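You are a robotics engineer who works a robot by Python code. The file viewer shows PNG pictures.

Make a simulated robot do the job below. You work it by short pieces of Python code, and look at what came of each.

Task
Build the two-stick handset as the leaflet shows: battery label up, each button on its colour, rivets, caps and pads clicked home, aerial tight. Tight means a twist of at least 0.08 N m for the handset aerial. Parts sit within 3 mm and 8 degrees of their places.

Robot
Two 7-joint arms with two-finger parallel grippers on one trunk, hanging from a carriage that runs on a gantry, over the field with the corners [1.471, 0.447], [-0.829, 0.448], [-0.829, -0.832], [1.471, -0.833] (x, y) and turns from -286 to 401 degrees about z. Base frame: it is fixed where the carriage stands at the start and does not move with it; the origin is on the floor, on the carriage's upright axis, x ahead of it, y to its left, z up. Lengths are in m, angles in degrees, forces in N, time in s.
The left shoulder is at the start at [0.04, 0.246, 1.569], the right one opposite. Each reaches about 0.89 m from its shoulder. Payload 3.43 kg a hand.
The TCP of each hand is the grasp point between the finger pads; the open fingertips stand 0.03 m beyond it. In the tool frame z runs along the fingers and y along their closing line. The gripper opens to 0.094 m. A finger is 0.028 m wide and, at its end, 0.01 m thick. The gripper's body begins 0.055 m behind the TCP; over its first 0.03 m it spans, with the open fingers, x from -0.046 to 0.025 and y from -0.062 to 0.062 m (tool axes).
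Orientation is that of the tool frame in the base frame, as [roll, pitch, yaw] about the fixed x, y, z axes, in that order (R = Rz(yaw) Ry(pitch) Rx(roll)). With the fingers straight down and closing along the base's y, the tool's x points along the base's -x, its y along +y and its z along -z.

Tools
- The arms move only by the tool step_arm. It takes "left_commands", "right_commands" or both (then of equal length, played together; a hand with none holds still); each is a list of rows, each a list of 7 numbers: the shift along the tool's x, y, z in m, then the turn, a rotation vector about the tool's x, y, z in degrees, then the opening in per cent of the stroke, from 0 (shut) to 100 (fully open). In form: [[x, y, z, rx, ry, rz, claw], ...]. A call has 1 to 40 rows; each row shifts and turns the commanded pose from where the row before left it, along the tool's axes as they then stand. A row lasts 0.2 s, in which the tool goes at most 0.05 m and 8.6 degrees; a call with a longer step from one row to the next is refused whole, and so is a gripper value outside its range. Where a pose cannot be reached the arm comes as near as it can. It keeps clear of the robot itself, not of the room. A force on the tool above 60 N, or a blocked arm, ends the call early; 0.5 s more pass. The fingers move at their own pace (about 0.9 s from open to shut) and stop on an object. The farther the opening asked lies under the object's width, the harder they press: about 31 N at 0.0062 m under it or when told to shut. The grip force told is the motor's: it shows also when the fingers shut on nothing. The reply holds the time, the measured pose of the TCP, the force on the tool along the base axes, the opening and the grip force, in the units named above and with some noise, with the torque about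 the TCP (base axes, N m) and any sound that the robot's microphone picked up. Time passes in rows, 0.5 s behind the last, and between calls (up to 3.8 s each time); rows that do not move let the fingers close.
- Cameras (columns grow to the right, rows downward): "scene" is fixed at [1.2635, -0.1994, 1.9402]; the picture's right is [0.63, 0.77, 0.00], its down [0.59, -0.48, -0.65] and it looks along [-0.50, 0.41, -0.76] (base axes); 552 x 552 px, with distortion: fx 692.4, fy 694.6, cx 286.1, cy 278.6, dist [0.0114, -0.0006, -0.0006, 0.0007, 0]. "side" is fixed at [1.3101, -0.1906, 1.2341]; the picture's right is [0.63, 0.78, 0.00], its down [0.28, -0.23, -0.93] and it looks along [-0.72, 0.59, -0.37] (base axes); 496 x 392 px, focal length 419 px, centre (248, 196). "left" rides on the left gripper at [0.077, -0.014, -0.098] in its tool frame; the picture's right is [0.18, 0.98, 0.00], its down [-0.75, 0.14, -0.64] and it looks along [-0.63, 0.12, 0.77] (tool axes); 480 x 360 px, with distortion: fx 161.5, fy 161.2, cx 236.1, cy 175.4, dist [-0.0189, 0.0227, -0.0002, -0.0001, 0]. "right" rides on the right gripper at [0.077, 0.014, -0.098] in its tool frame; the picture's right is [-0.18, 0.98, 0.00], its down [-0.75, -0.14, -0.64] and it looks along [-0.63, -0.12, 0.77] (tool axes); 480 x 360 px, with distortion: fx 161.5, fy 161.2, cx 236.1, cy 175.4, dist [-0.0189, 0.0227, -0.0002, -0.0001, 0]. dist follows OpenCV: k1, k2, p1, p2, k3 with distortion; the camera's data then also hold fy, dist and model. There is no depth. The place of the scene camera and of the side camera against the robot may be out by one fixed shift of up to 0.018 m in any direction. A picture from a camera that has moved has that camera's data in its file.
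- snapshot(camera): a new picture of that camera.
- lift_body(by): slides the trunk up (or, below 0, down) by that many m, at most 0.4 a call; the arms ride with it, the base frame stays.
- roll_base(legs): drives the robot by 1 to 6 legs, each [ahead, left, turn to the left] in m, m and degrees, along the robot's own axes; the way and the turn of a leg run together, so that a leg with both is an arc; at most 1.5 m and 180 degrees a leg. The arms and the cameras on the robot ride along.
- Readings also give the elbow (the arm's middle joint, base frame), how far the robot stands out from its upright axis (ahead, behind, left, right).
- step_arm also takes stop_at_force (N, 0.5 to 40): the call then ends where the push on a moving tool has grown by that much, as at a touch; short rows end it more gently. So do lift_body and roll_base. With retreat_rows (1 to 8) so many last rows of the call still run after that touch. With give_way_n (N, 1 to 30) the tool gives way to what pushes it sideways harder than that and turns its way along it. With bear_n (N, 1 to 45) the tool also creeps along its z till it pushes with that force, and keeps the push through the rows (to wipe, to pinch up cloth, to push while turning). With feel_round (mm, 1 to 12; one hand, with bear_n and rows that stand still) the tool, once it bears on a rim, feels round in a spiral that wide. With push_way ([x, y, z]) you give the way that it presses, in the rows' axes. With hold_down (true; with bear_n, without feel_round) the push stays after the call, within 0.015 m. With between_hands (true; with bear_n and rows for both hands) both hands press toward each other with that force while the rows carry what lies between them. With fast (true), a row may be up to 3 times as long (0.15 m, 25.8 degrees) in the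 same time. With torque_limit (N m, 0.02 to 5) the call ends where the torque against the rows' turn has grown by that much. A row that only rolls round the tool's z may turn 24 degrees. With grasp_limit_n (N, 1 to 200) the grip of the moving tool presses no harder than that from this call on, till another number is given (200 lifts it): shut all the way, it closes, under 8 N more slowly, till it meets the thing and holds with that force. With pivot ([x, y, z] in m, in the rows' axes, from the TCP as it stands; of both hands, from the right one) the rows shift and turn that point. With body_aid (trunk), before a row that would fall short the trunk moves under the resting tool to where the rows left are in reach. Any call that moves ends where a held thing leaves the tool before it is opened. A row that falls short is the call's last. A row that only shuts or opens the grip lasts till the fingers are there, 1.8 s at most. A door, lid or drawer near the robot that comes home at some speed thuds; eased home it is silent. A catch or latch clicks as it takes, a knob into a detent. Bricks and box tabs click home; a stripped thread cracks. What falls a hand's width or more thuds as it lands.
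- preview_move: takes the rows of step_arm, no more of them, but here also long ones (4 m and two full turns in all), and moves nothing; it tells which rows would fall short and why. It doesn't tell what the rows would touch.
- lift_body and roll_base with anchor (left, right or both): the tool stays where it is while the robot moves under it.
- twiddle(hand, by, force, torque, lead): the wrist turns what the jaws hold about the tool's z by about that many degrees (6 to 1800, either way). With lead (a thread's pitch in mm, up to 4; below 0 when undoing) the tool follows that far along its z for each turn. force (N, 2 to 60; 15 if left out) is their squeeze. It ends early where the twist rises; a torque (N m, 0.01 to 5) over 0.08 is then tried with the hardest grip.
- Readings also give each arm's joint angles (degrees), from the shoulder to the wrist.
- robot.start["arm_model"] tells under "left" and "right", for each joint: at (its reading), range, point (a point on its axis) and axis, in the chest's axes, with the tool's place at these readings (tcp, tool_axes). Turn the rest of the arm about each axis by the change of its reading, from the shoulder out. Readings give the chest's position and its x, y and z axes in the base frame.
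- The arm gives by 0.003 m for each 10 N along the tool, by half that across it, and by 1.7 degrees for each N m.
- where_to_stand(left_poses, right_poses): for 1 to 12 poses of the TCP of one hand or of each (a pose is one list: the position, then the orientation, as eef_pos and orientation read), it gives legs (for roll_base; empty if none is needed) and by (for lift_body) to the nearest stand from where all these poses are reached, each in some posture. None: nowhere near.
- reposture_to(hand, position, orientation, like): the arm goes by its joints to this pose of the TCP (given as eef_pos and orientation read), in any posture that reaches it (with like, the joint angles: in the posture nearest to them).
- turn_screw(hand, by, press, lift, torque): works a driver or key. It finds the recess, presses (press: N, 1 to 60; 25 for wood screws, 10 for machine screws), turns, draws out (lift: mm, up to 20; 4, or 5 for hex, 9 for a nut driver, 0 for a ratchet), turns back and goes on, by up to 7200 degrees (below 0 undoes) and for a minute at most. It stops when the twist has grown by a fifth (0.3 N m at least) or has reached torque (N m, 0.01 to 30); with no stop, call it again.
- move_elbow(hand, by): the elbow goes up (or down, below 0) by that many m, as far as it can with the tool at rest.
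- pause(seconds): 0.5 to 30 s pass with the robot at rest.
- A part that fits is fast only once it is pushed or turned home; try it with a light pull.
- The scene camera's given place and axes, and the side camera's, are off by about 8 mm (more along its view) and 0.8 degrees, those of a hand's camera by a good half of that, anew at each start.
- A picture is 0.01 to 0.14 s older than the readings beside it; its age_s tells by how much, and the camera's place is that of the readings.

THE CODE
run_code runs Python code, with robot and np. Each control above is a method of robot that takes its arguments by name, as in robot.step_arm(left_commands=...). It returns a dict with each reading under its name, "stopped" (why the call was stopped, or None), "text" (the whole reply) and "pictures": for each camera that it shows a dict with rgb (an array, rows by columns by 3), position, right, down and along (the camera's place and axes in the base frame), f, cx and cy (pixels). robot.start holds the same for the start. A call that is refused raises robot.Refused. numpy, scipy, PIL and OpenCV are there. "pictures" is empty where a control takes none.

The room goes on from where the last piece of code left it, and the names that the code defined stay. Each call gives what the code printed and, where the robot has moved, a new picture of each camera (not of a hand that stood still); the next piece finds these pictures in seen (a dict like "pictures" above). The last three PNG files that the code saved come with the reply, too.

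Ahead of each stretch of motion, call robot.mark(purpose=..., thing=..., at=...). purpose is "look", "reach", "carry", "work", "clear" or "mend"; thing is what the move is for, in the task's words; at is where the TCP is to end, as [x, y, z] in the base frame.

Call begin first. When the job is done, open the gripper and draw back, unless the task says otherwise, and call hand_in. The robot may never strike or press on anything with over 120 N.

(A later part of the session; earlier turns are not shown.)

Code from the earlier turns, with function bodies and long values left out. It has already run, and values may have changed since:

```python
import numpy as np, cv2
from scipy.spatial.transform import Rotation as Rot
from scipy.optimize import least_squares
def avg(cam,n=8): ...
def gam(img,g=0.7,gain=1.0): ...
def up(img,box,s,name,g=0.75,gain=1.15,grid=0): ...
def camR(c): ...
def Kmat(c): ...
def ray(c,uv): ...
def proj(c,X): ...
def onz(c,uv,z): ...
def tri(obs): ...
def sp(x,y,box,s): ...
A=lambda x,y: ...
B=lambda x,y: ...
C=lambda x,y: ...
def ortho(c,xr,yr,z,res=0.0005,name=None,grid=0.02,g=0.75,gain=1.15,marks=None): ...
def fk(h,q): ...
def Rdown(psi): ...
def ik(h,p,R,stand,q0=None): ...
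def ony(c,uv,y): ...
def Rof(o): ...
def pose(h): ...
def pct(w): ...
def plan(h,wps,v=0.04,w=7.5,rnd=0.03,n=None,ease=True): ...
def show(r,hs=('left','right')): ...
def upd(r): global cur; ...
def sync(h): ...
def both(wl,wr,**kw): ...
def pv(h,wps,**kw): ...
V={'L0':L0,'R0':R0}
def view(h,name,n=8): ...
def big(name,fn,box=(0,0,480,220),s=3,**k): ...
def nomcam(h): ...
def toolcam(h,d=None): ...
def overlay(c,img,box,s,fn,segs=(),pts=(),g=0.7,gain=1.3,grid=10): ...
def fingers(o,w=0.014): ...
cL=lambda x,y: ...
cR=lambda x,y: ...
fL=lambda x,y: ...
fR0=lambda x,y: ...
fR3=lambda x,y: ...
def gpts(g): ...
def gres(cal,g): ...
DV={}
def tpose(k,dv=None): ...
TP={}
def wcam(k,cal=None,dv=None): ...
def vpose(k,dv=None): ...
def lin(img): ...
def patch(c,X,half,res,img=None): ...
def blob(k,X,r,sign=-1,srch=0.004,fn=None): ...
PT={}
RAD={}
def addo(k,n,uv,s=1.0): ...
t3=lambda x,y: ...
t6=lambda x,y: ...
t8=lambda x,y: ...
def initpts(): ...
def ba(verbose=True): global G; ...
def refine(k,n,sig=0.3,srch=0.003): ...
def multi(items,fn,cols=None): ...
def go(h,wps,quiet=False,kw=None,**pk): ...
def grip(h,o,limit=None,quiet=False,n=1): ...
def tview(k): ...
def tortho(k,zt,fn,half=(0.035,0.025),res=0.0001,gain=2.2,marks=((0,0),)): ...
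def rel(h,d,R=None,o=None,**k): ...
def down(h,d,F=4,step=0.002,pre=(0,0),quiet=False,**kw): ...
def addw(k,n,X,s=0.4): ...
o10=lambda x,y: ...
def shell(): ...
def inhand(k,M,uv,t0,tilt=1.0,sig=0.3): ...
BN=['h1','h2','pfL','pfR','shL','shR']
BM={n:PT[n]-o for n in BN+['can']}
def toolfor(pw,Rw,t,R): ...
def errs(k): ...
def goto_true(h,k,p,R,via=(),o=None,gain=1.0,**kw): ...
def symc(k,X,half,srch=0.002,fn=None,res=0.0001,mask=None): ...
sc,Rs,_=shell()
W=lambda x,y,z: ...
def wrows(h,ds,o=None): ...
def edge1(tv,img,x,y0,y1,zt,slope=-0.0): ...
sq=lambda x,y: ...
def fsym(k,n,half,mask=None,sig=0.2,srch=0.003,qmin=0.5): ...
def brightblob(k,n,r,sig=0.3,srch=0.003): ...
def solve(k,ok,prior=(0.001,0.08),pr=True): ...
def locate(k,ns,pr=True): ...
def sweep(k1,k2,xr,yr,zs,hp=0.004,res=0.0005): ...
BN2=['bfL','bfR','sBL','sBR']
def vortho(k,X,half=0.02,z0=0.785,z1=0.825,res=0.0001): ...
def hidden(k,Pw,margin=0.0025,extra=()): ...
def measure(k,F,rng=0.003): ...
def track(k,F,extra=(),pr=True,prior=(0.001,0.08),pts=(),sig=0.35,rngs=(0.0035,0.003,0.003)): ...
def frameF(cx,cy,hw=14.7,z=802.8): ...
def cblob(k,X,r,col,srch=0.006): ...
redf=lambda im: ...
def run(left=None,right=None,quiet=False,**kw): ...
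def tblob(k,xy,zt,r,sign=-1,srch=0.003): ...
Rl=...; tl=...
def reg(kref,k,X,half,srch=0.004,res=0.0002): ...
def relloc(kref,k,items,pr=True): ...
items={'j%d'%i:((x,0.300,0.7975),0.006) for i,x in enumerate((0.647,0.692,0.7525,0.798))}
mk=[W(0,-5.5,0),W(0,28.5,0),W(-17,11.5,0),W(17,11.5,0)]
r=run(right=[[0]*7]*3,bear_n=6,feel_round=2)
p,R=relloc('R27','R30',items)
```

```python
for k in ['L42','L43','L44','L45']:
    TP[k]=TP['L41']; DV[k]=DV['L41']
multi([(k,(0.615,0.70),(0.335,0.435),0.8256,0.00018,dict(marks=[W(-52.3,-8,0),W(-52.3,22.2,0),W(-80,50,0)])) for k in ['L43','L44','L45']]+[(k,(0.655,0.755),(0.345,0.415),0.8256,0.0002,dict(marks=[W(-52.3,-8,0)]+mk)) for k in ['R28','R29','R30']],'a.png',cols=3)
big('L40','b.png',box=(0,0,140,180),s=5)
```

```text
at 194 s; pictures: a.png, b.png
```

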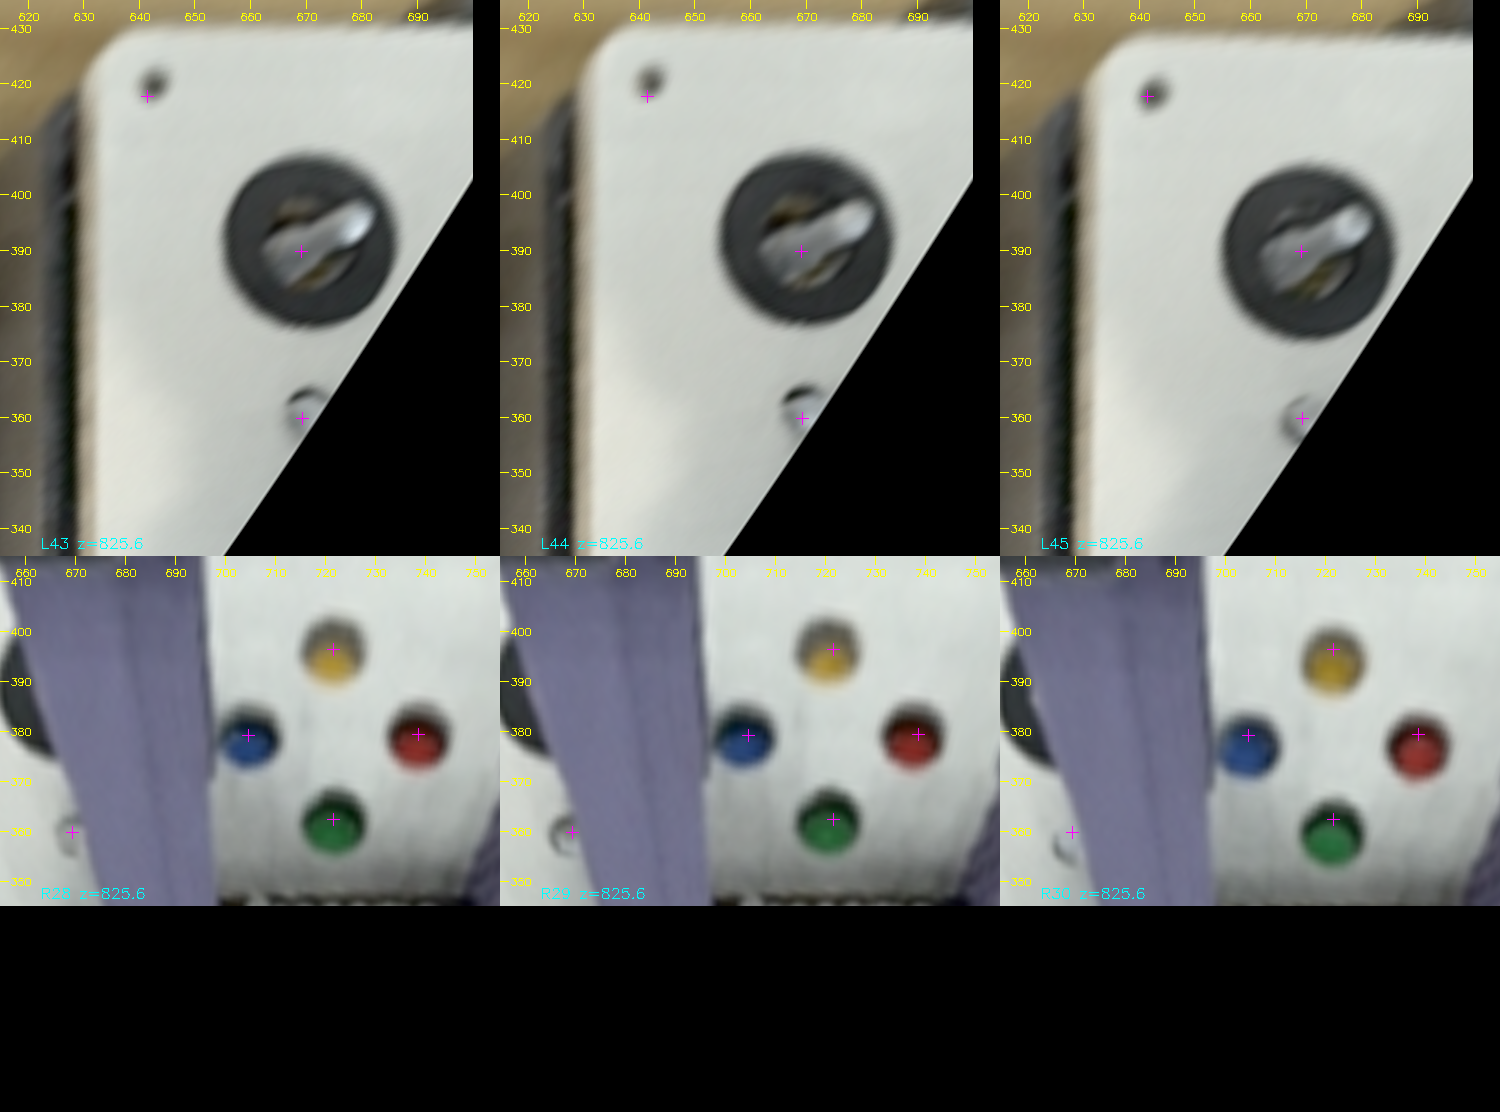

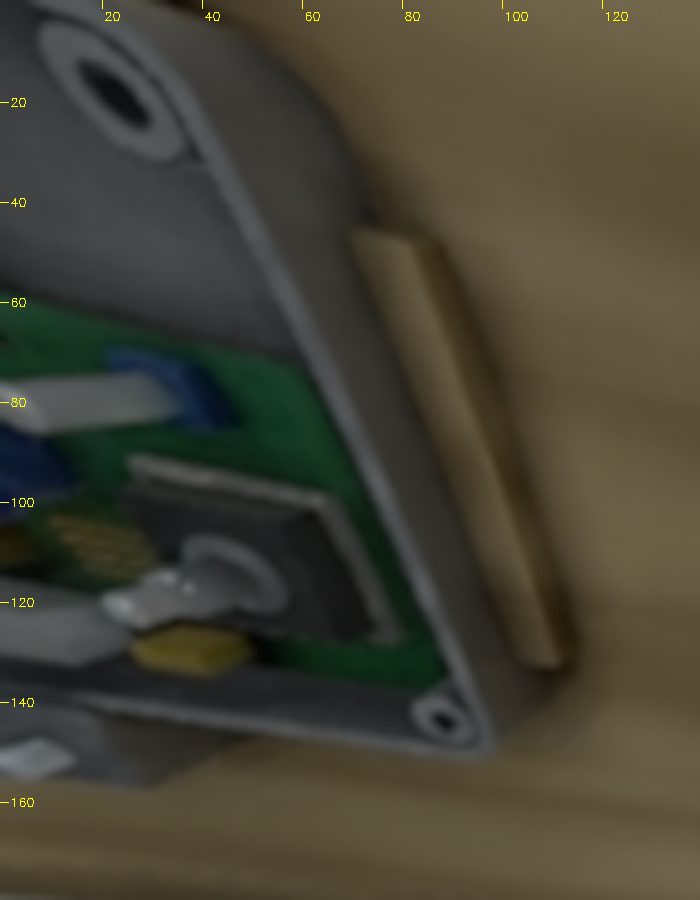

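```python
TP['L40']=TP['L41']; print(DV['L40']*1000,DV['L41']*1000); DV['L40']=DV['L41']
for k in ['L41','L42','L43','L44','L45']:
    out=[]
    for X,h in ((W(-3,75,820),0.008),(W(-13,80,812),0.007),(W(-98,22,797),0.006),(W(-98,-20,797),0.006),(W(-52.3,22.2,832),0.0025)):
        Y,q=reg('L40',k,X,h)
        out.append(None if Y is None else (np.round((Y-X)[:2]*1000,2).tolist(),round(q,2)))
    print(k,out)
for n,rr in (('sFL',0.002),('sBL',0.002)):
    uv,Y,q=blob('L40',PT[n],RAD[n]); print(n,np.round((Y-PT[n])*1000,2),q)
for k,kr in (('L43','R28'),('L44','R29'),('L45','R30')):
    uv,Y,q=blob(k,W(-80,50,825.6),0.002); 
    uv2,Y2,q2=blob(kr,W(-80,49,825.6),0.002)
    X,res=tri([(wcam(k),uv),(wcam(kr),uv2)])
    ring=symc(k,W(-51,23,825.6),0.019,srch=0.004,mask=lambda x,y:(x*x+y*y>0.013**2)&(x*x+y*y<0.019**2),res=0.0002)
    print(k,'BL by left',np.round((Y-W(-80,50,825.6))*1000,2),'by right',np.round((Y2-W(-80,50,825.6))*1000,2),'tri',np.round((X-W(-80,50,0))*1000,2),res,'ring',np.round((ring[0]-W(-52.3,22.2,0))*1000,2))
multi([('L40',(0.625,0.71),(0.335,0.435),z,0.00018,dict(marks=[W(-52.3,-8,0),W(-52.3,22.2,0),W(-80,50,0)])) for z in (0.8142,0.8264,0.832)],'a.png')
```

```text
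[ 0.26057594 -1.50890141  0.57511545 -0.51408126 -0.20292956  0.1796031 ] [ 0.26057594 -1.50890141  0.57511545 -0.51408126 -0.20292956  0.1796031 ]
L41 [([-0.77, -3.85], 0.54), None, ([0.02, 0.16], 0.96), ([0.25, 0.53], 0.97), None]
L42 [([1.82, 0.22], 0.53), None, ([-0.04, 0.4], 0.95), ([0.15, 0.63], 0.96), ([0.72, 0.25], 0.95)]
L43 [([1.78, 1.48], 0.62), ([3.51, 2.66], 0.88), ([-0.0, 0.3], 0.96), ([0.06, 0.08], 0.97), ([1.08, 0.12], 0.91)]
L44 [([2.43, 1.99], 0.63), None, ([0.1, 0.31], 0.95), ([0.32, 0.93], 0.96), ([0.72, 0.69], 0.92)]
L45 [([0.6, 0.22], 0.71), ([3.43, 2.4], 0.92), ([-0.41, 0.31], 0.96), ([-0.07, 1.39], 0.96), ([0.3, -0.49], 0.87)]
sFL [-0.14 -0.04  0.  ] 0.6945388913154602
sBL [0.69 0.17 0.  ] 0.5437096357345581
L43 BL by left [1.17 1.95 0.  ] by right [-0.19 -0.39  0.  ] tri [-1.0000e-01  5.0000e-01  8.2603e+02] [array([ 0.4, -0.7]), array([-0. ,  0.8])] ring [  1.3   1.6 825.6]
L44 BL by left [0.64 2.47 0.  ] by right [-1.18 -0.26  0.  ] tri [-1.0000e+00  6.2000e-01  8.2626e+02] [array([ 0.5, -0.9]), array([-0. ,  0.9])] ring [7.000e-01 2.000e+00 8.256e+02]
L45 BL by left [0.83 0.27 0.  ] by right [-0.17 -1.33  0.  ] tri [-8.0000e-02 -7.5000e-01  8.2593e+02] [array([ 0.3, -0.5]), array([-0. ,  0.5])] ring [ 9.000e-01 -4.000e-01  8.256e+02]
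at 194 s; pictures: a.png
```

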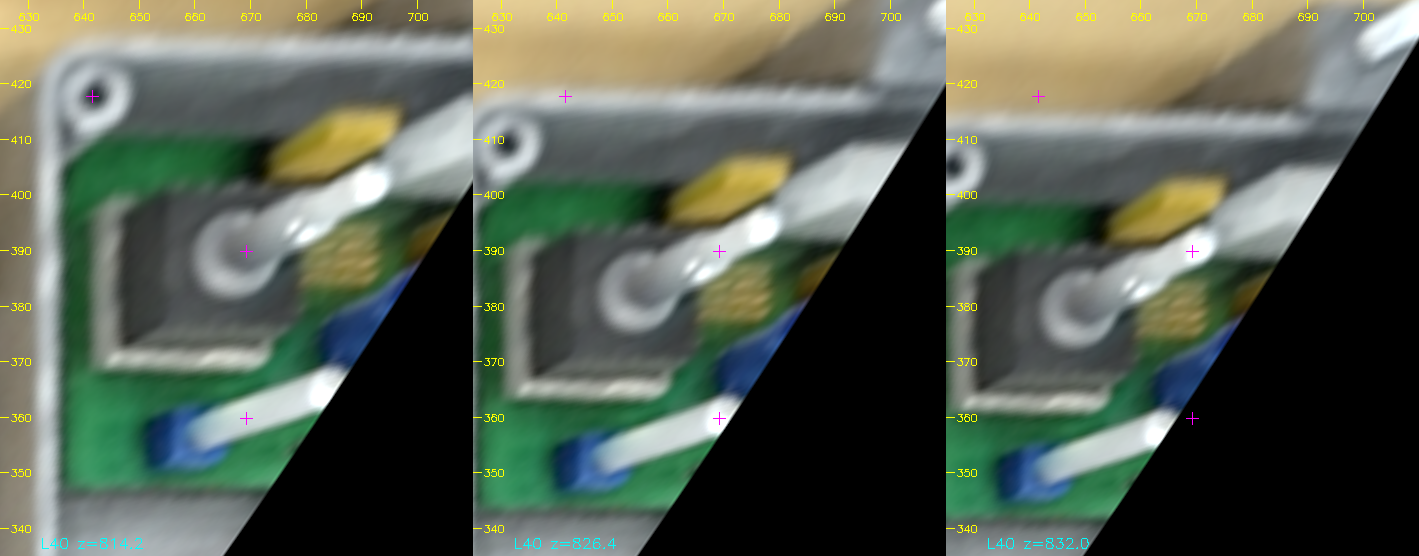

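```python
robot.mark(purpose='mend',thing='lid',at=[0.7195,0.336,0.859])
r=run(right=wrows('right',[(0,0,0.0025),(0,0.0008,0.0005)]))
def lidrep(kr,kl):
    view('right',kr); view('left',kl); TP[kl]=TP['L41']; DV[kl]=DV['L41']
    p,R=relloc('R27',kr,items,pr=False); c=p+R@tl; zl=float(c[2])
    print('lid-sc',np.round((c-sc)*1000,2),'yaw',round(np.degrees(np.arctan2((R@Rl)[1,0],(R@Rl)[0,0])),2),'tilt',np.round(np.degrees((R@Rl)[:2,2]),2))
    ring=symc(kl,np.r_[W(-51,23,0)[:2],zl],0.019,srch=0.004,mask=lambda x,y:(x*x+y*y>0.013**2)&(x*x+y*y<0.019**2),res=0.0002)
    Y,q=reg('L42',kl,W(-52.3,22.2,832),0.0025)
    print('ring',np.round((ring[0]-W(-52.3,22.2,0))*1000,2),'stick shift',None if Y is None else np.round((Y-W(-52.3,22.2,832))*1000,2),q)
    multi([(kl,(0.645,0.69),(0.345,0.415),zl,0.0001,dict()),(kr,(0.655,0.75),(0.345,0.415),zl,0.0001,dict())],'a.png')
    return c
c=lidrep('R31','L46')
```

```text
t 195.0 stopped None
right pos [0.721, 0.3352, 0.8594] ori [179.9, 0.1, -89.6] F [0.5, -0.1, 0.1] M [-0.03, 0.01, 0.01] open 0.049 gf 31.6 q [-19.9, 20.0, -47.4, 114.0, 25.1, -85.7, 24.7]
  > right joints allow a turn about the tool's z of: [200.0, -290.0]
  meas-cmd mm [ 1.6 -0.8 -1.2] deg [ 0.   -0.1   0.01]
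lid-sc [ 0.13 -2.6  12.71] yaw 0.38 tilt [ 0.06 -0.04]
ring [ 1.1000e+00 -6.0000e-01  8.2686e+02] stick shift [ 0.03 -0.85  0.  ] 0.9767202138900757
at 195 s; pictures: scene, side, a.png
```

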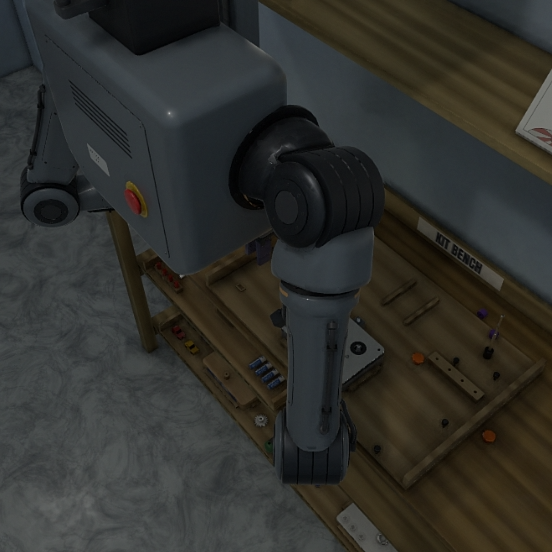

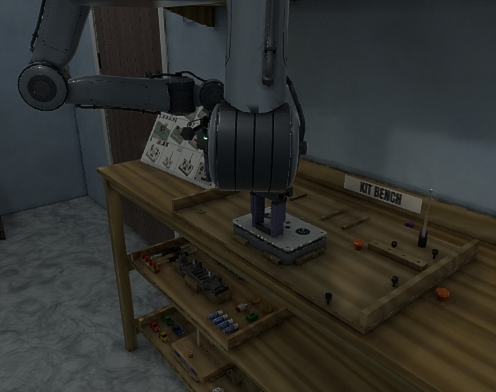

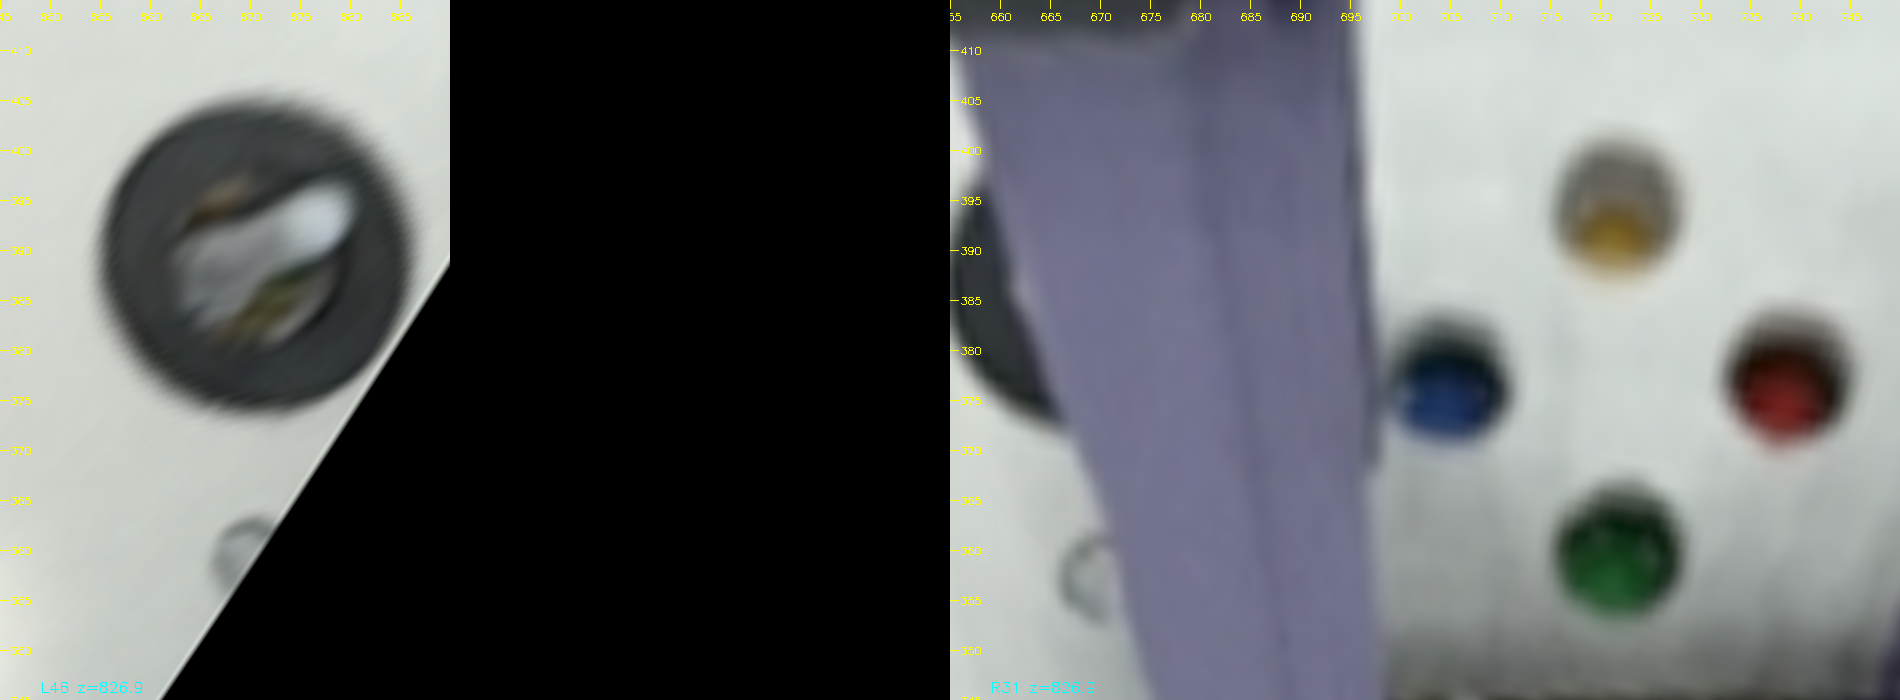

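```python
robot.mark(purpose='carry',thing='lid',at=[0.721,0.336,0.849])
r=run(right=wrows('right',[(0,0.0008,0),(0,0,-0.0005),(0,0,-0.001),(0,0,-0.001)]+[(0,0,-0.002)]*5),stop_at_force=6)
c=lidrep('R32','L47')
```

```text
t 196.6 stopped stopped in row 6 (right hand): the force on the tool changed by as much as was asked; the commanded pose now lies on the row's line, as far along as the tool got
right pos [0.7193, 0.3366, 0.8597] ori [-180.0, 0.1, -89.6] F [0.2, -0.3, -0.4] M [0.01, -0.01, -0.02] open 0.049 gf 31.3 q [-19.7, 19.8, -47.3, 113.7, 25.1, -85.5, 24.7]
  > right joints allow a turn about the tool's z of: [200.0, -290.0]
  > stopped in row 6 (right hand): the force on the tool changed by as much as was asked; the commanded pose now lies on the row's line, as far along as the tool got
  meas-cmd mm [0. 0. 0.] deg [ 0.   -0.2   0.01]
lid-sc [-0.05 -1.62 11.63] yaw 0.38 tilt [ 0.   -0.08]
ring [1.1000e+00 6.0000e-01 8.2578e+02] stick shift [-0.   -0.84  0.  ] 0.9295869469642639
at 197 s; pictures: scene, side, a.png
```

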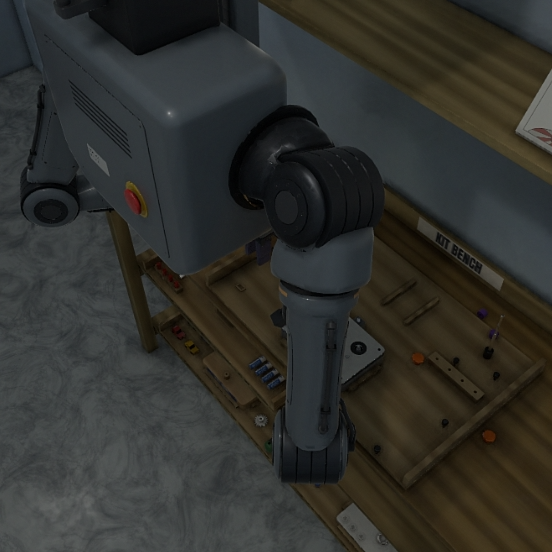

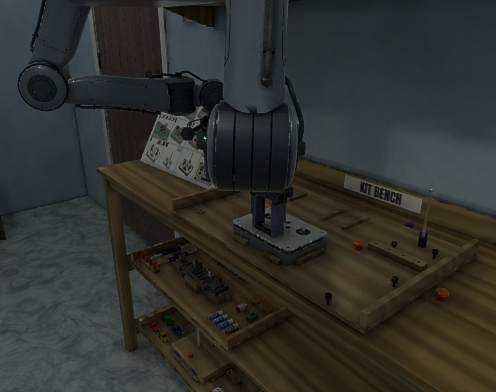

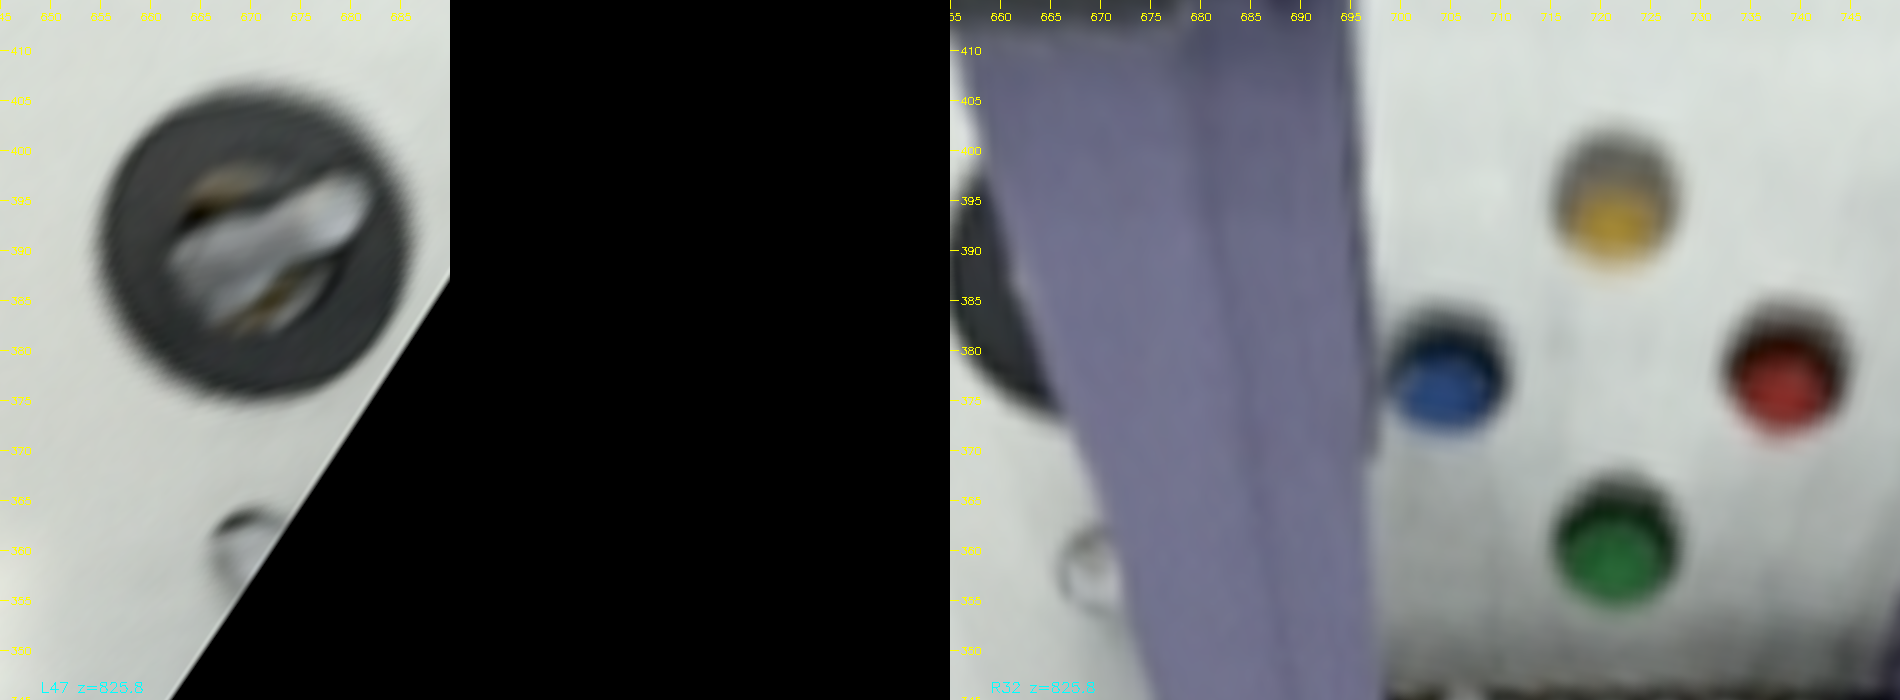

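```python
cD=avg('side',16); cD['hand']='side'; V['D10']=cD
up(cD['rgb'],(225,190,340,275),10,'a.png',grid=10,gain=1.8)
up(V['D0']['rgb'],(285,185,400,260),10,'b.png',grid=10,gain=1.8)
print([k for k in V if k[0] not in 'RL'])
up(V['L47']['rgb'],(290,170,480,360),6,'c.png',grid=20,gain=1.5)
```

```text
['S0', 'D0', 'D10']
at 197 s; pictures: a.png, b.png, c.png
```

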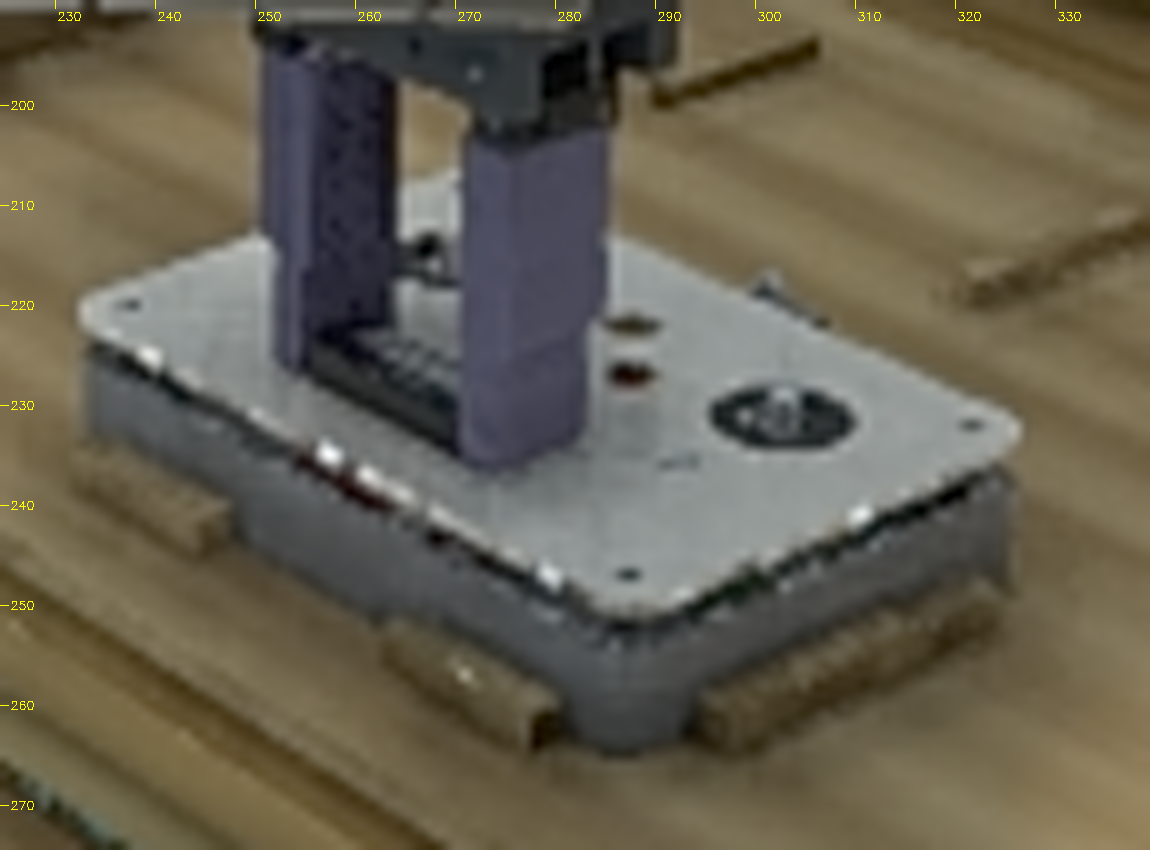

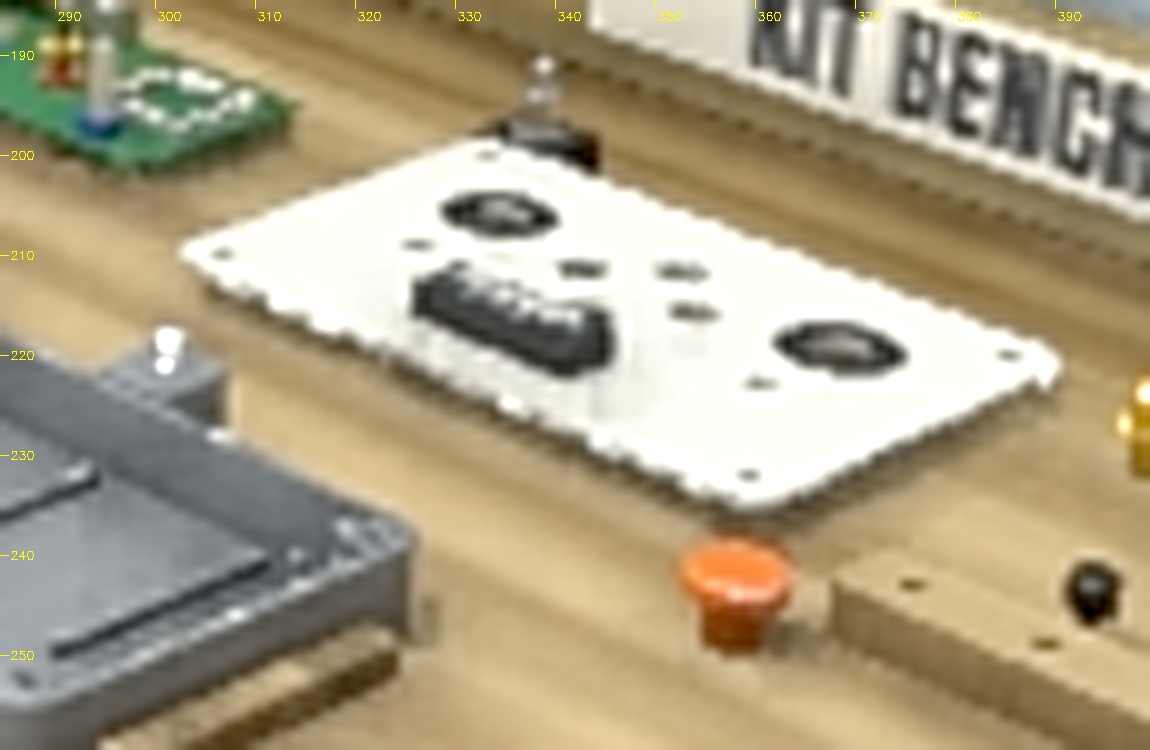

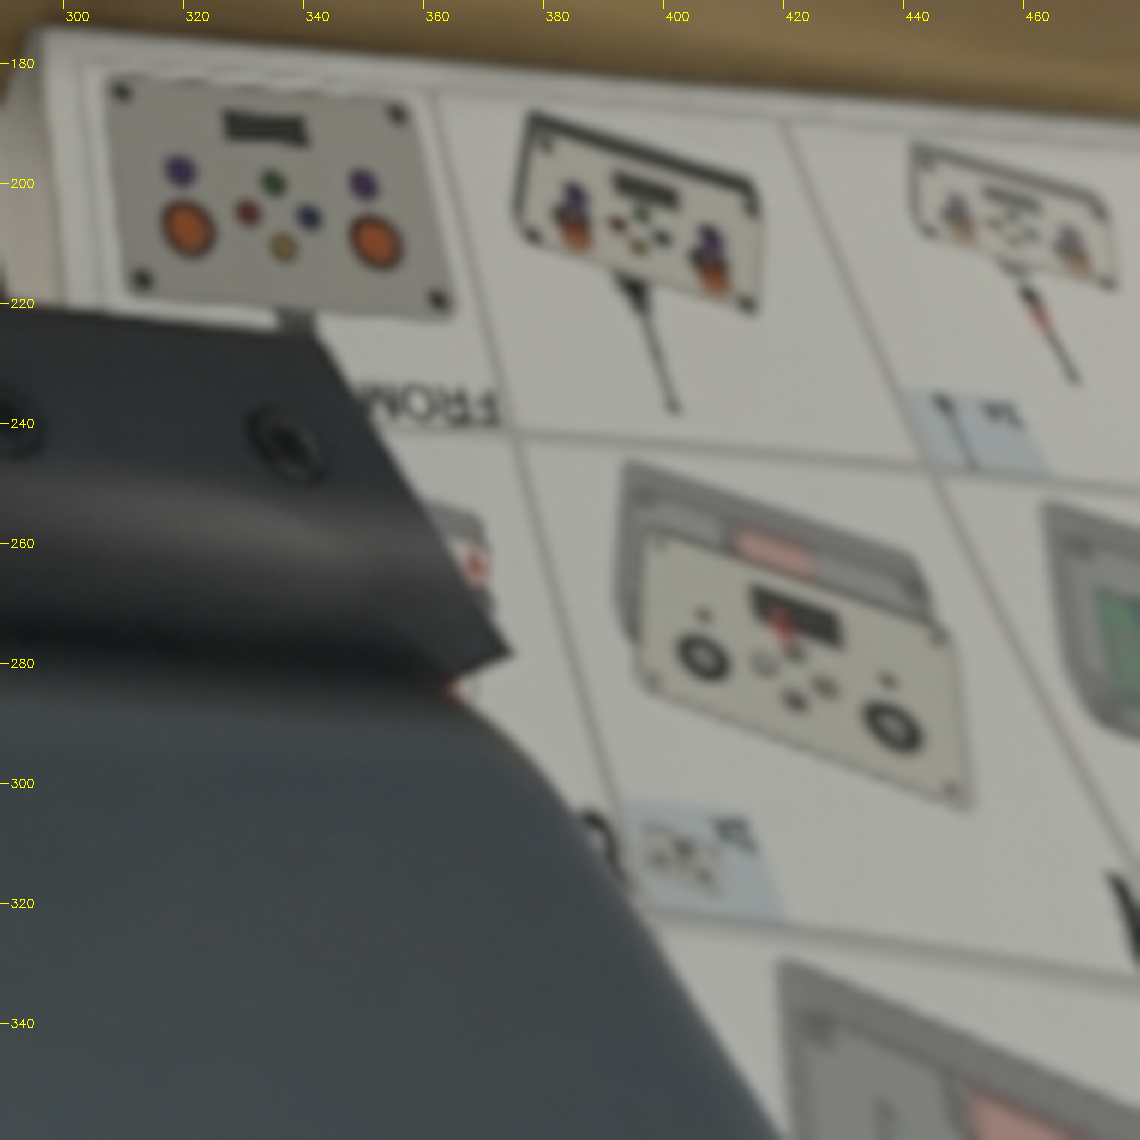

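```python
robot.mark(purpose='mend',thing='lid',at=[0.7195,0.336,0.859])
r=run(right=wrows('right',[(0,0,0.0015),(0,-0.0006,0.0003),(0,0,-0.0009)]))
c=lidrep('R33','L48')
s=robot.snapshot(camera='right'); print([k for k in s if k!='pictures'])
```

```text
t 197.5 stopped None
right pos [0.7198, 0.3361, 0.8593] ori [179.9, 0.1, -89.6] F [-0.3, 0.0, -1.1] M [-0.04, -0.04, 0.0] open 0.049 gf 31.4 q [-19.8, 19.9, -47.4, 113.9, 25.1, -85.7, 24.7]
  > right joints allow a turn about the tool's z of: [200.0, -290.0]
  meas-cmd mm [ 0.5  0.1 -1.3] deg [ 0.   -0.1   0.01]
lid-sc [-0.29 -1.9  12.43] yaw 0.35 tilt [ 0.06 -0.04]
ring [9.0000e-01 2.0000e-01 8.2658e+02] stick shift [-0.39 -0.99  0.  ] 0.9275314807891846
['stopped', 'text', 'taken']
at 198 s; pictures: scene, side, a.png
```

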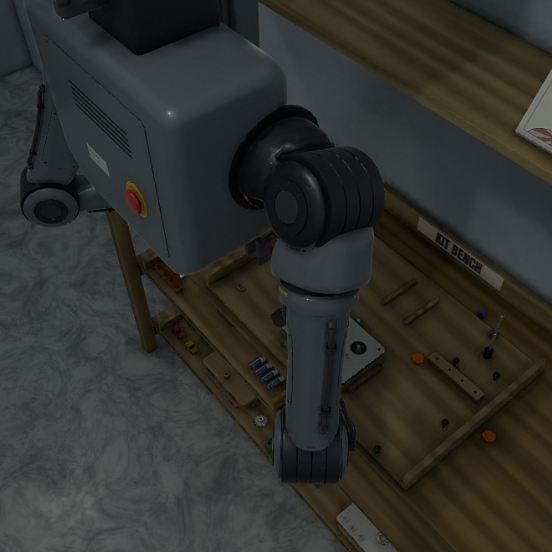

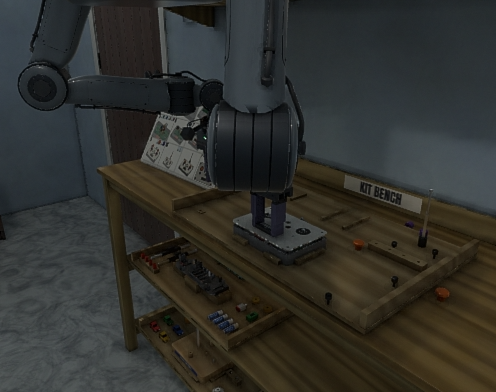

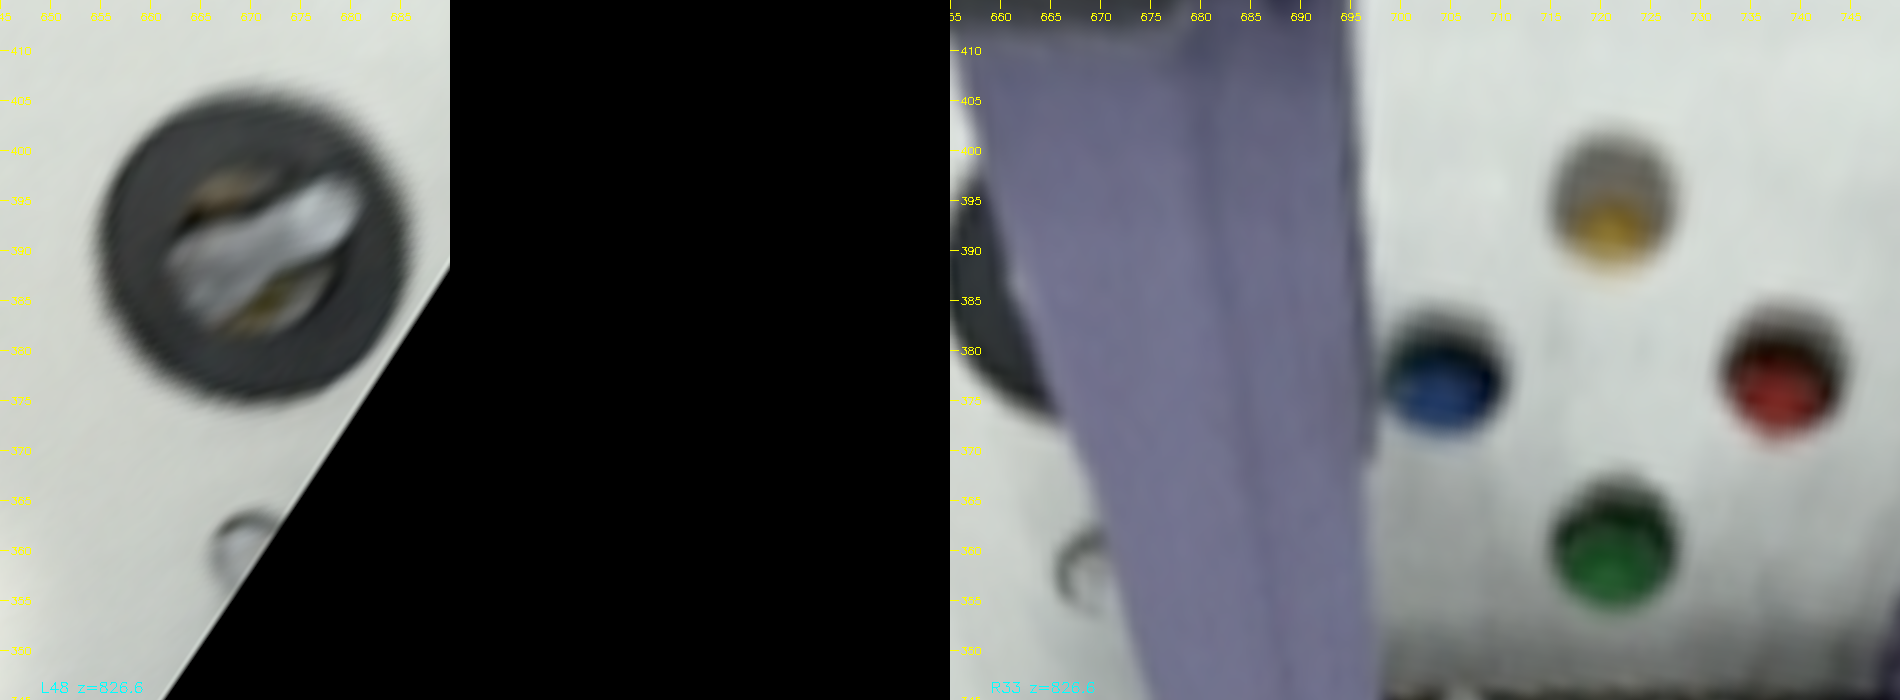

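```python
robot.mark(purpose='carry',thing='lid',at=[0.72,0.3357,0.849])
r=run(right=wrows('right',[(0.0001,-0.0005,0),(0,0,-0.0005),(0,0,-0.001),(0,0,-0.001)]+[(0,0,-0.002)]*5),stop_at_force=8)
c=lidrep('R34','L49')
```

```text
t 199.8 stopped stopped in row 9 (right hand): the force on the tool changed by as much as was asked; the commanded pose now lies on the row's line, as far along as the tool got
right pos [0.7196, 0.3359, 0.8521] ori [179.9, 0.4, -89.7] F [0.0, 0.3, -0.9] M [-0.04, -0.01, -0.01] open 0.049 gf 31.5 q [-20.2, 19.5, -47.0, 112.8, 25.0, -84.2, 24.6]
  > right joints allow a turn about the tool's z of: [210.0, -290.0]
  > stopped in row 9 (right hand): the force on the tool changed by as much as was asked; the commanded pose now lies on the row's line, as far along as the tool got
  meas-cmd mm [0. 0. 0.] deg [ 0.3  -0.1  -0.09]
lid-sc [-1.19 -2.47  5.49] yaw 0.24 tilt [ 0.11 -0.38]
ring [  4.5    1.8  819.64] stick shift None 0
at 200 s; pictures: scene, right, side, a.png
```

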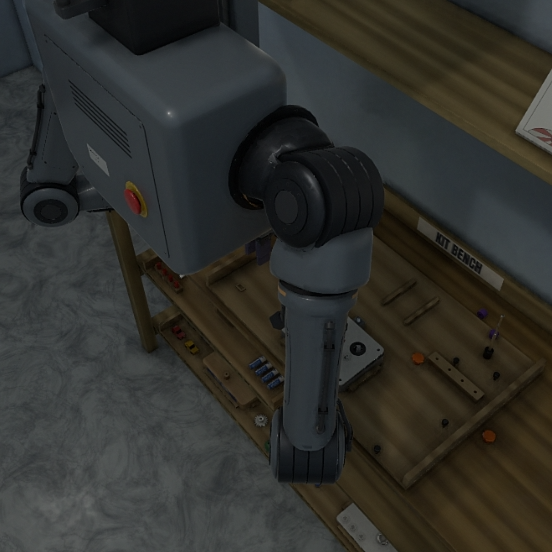

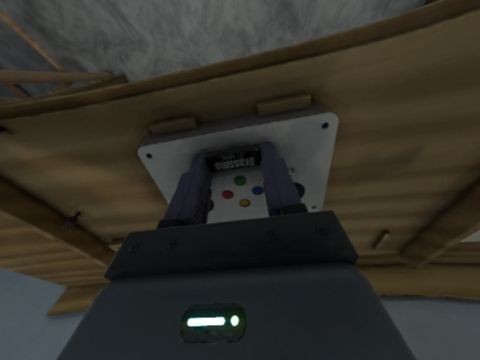

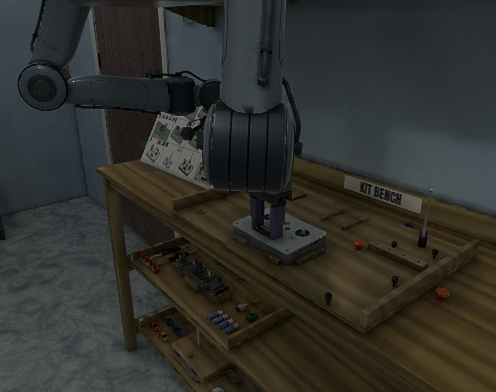

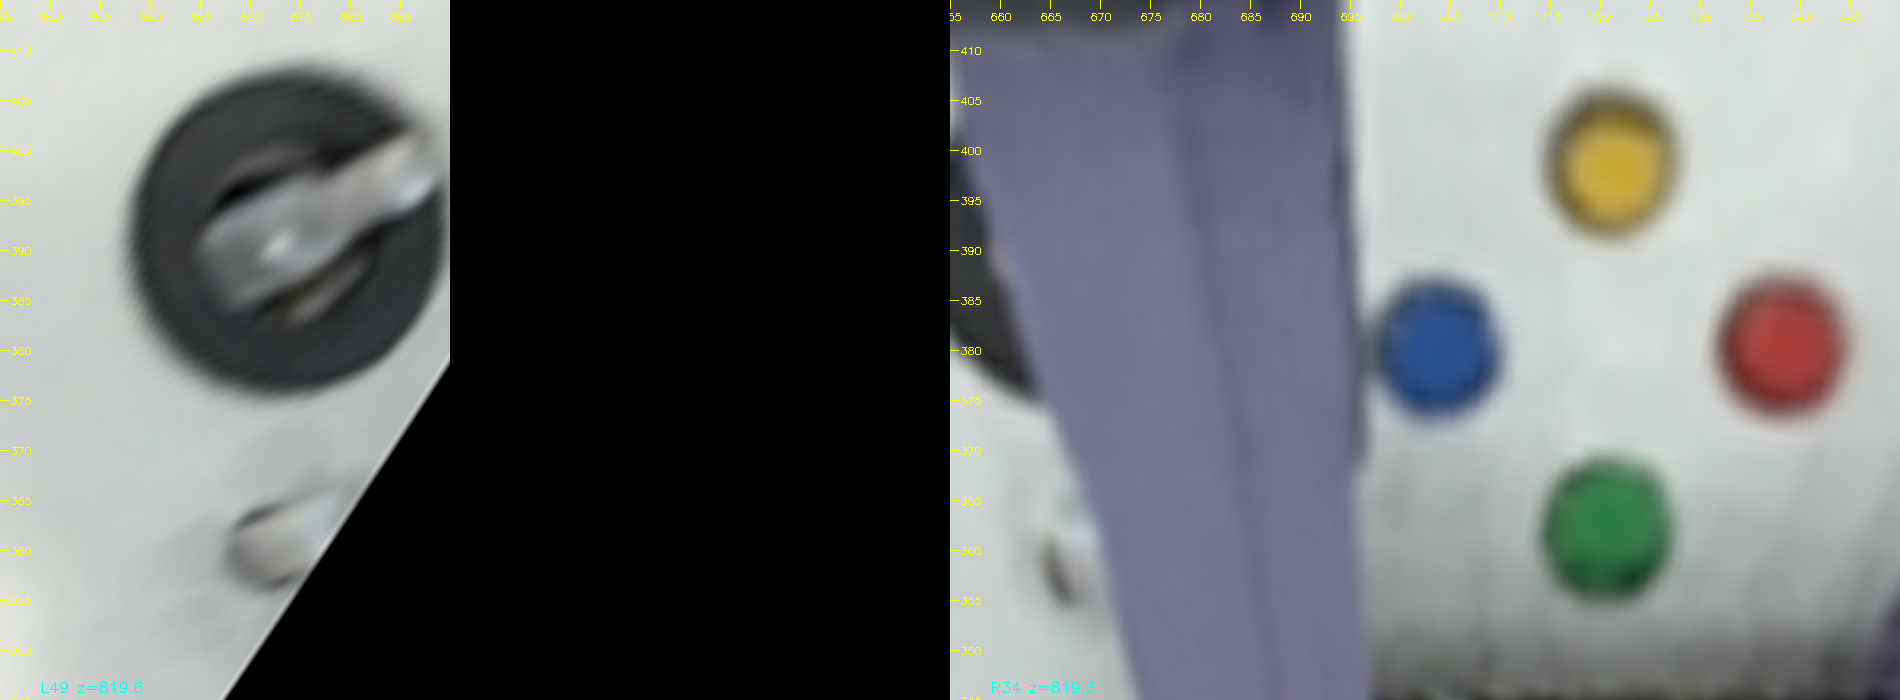

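```python
big('R34','a.png',box=(100,70,380,230),s=5)
big('L49','b.png',box=(0,0,140,180),s=5)
cD=avg('side',16); cD['hand']='side'; V['D11']=cD
up(cD['rgb'],(225,190,340,275),10,'c.png',grid=10,gain=1.8)
Ml=np.array([[-0.08,-0.05,0],[0.08,-0.05,0],[-0.08,0.05,0]])
for k in ('R33','R34'):
    p,R=vpose(k); cw=wcam(k); uvs=[]
    for m in Ml:
        X=p+R@(tl+Rl@m); uv,Y,q=blob(k,X,0.002,srch=0.006); uvs.append(uv); print(k,np.round(uv,2),np.round((Y-X)*1000,2),round(q,2))
    uvs=np.array(uvs)
    f=lambda x:(proj(cw,Ml@Rot.from_rotvec(x[3:]).as_matrix().T+x[:3])-uvs).ravel()
    s=least_squares(f,np.r_[p+R@tl,0,0,0],x_scale=0.001); print(k,np.round((s.x[:3]-sc)*1000,2),np.round(np.degrees(s.x[3:]),2))
```

```text
R33 [325.68 125.05] [-0.13 -0.35  0.  ] 0.37
R33 [148.39 155.35] [-0.49 -0.37  0.  ] 0.37
R33 [312.34 203.99] [-0.17  0.76  0.  ] 0.35
R33 [-1.08 -1.94 12.97] [ 1.4  -1.26 -0.31]
R34 [325.08 124.89] [ 0.37 -0.58  0.  ] 0.37
R34 [148.65 155.39] [-0.71 -0.28  0.  ] 0.38
R34 [313.04 206.56] [-1.6  6.   0. ] 0.28
R34 [-3.76 -2.32  9.08] [ 6.53 -5.   -1.95]
at 200 s; pictures: a.png, b.png, c.png
```

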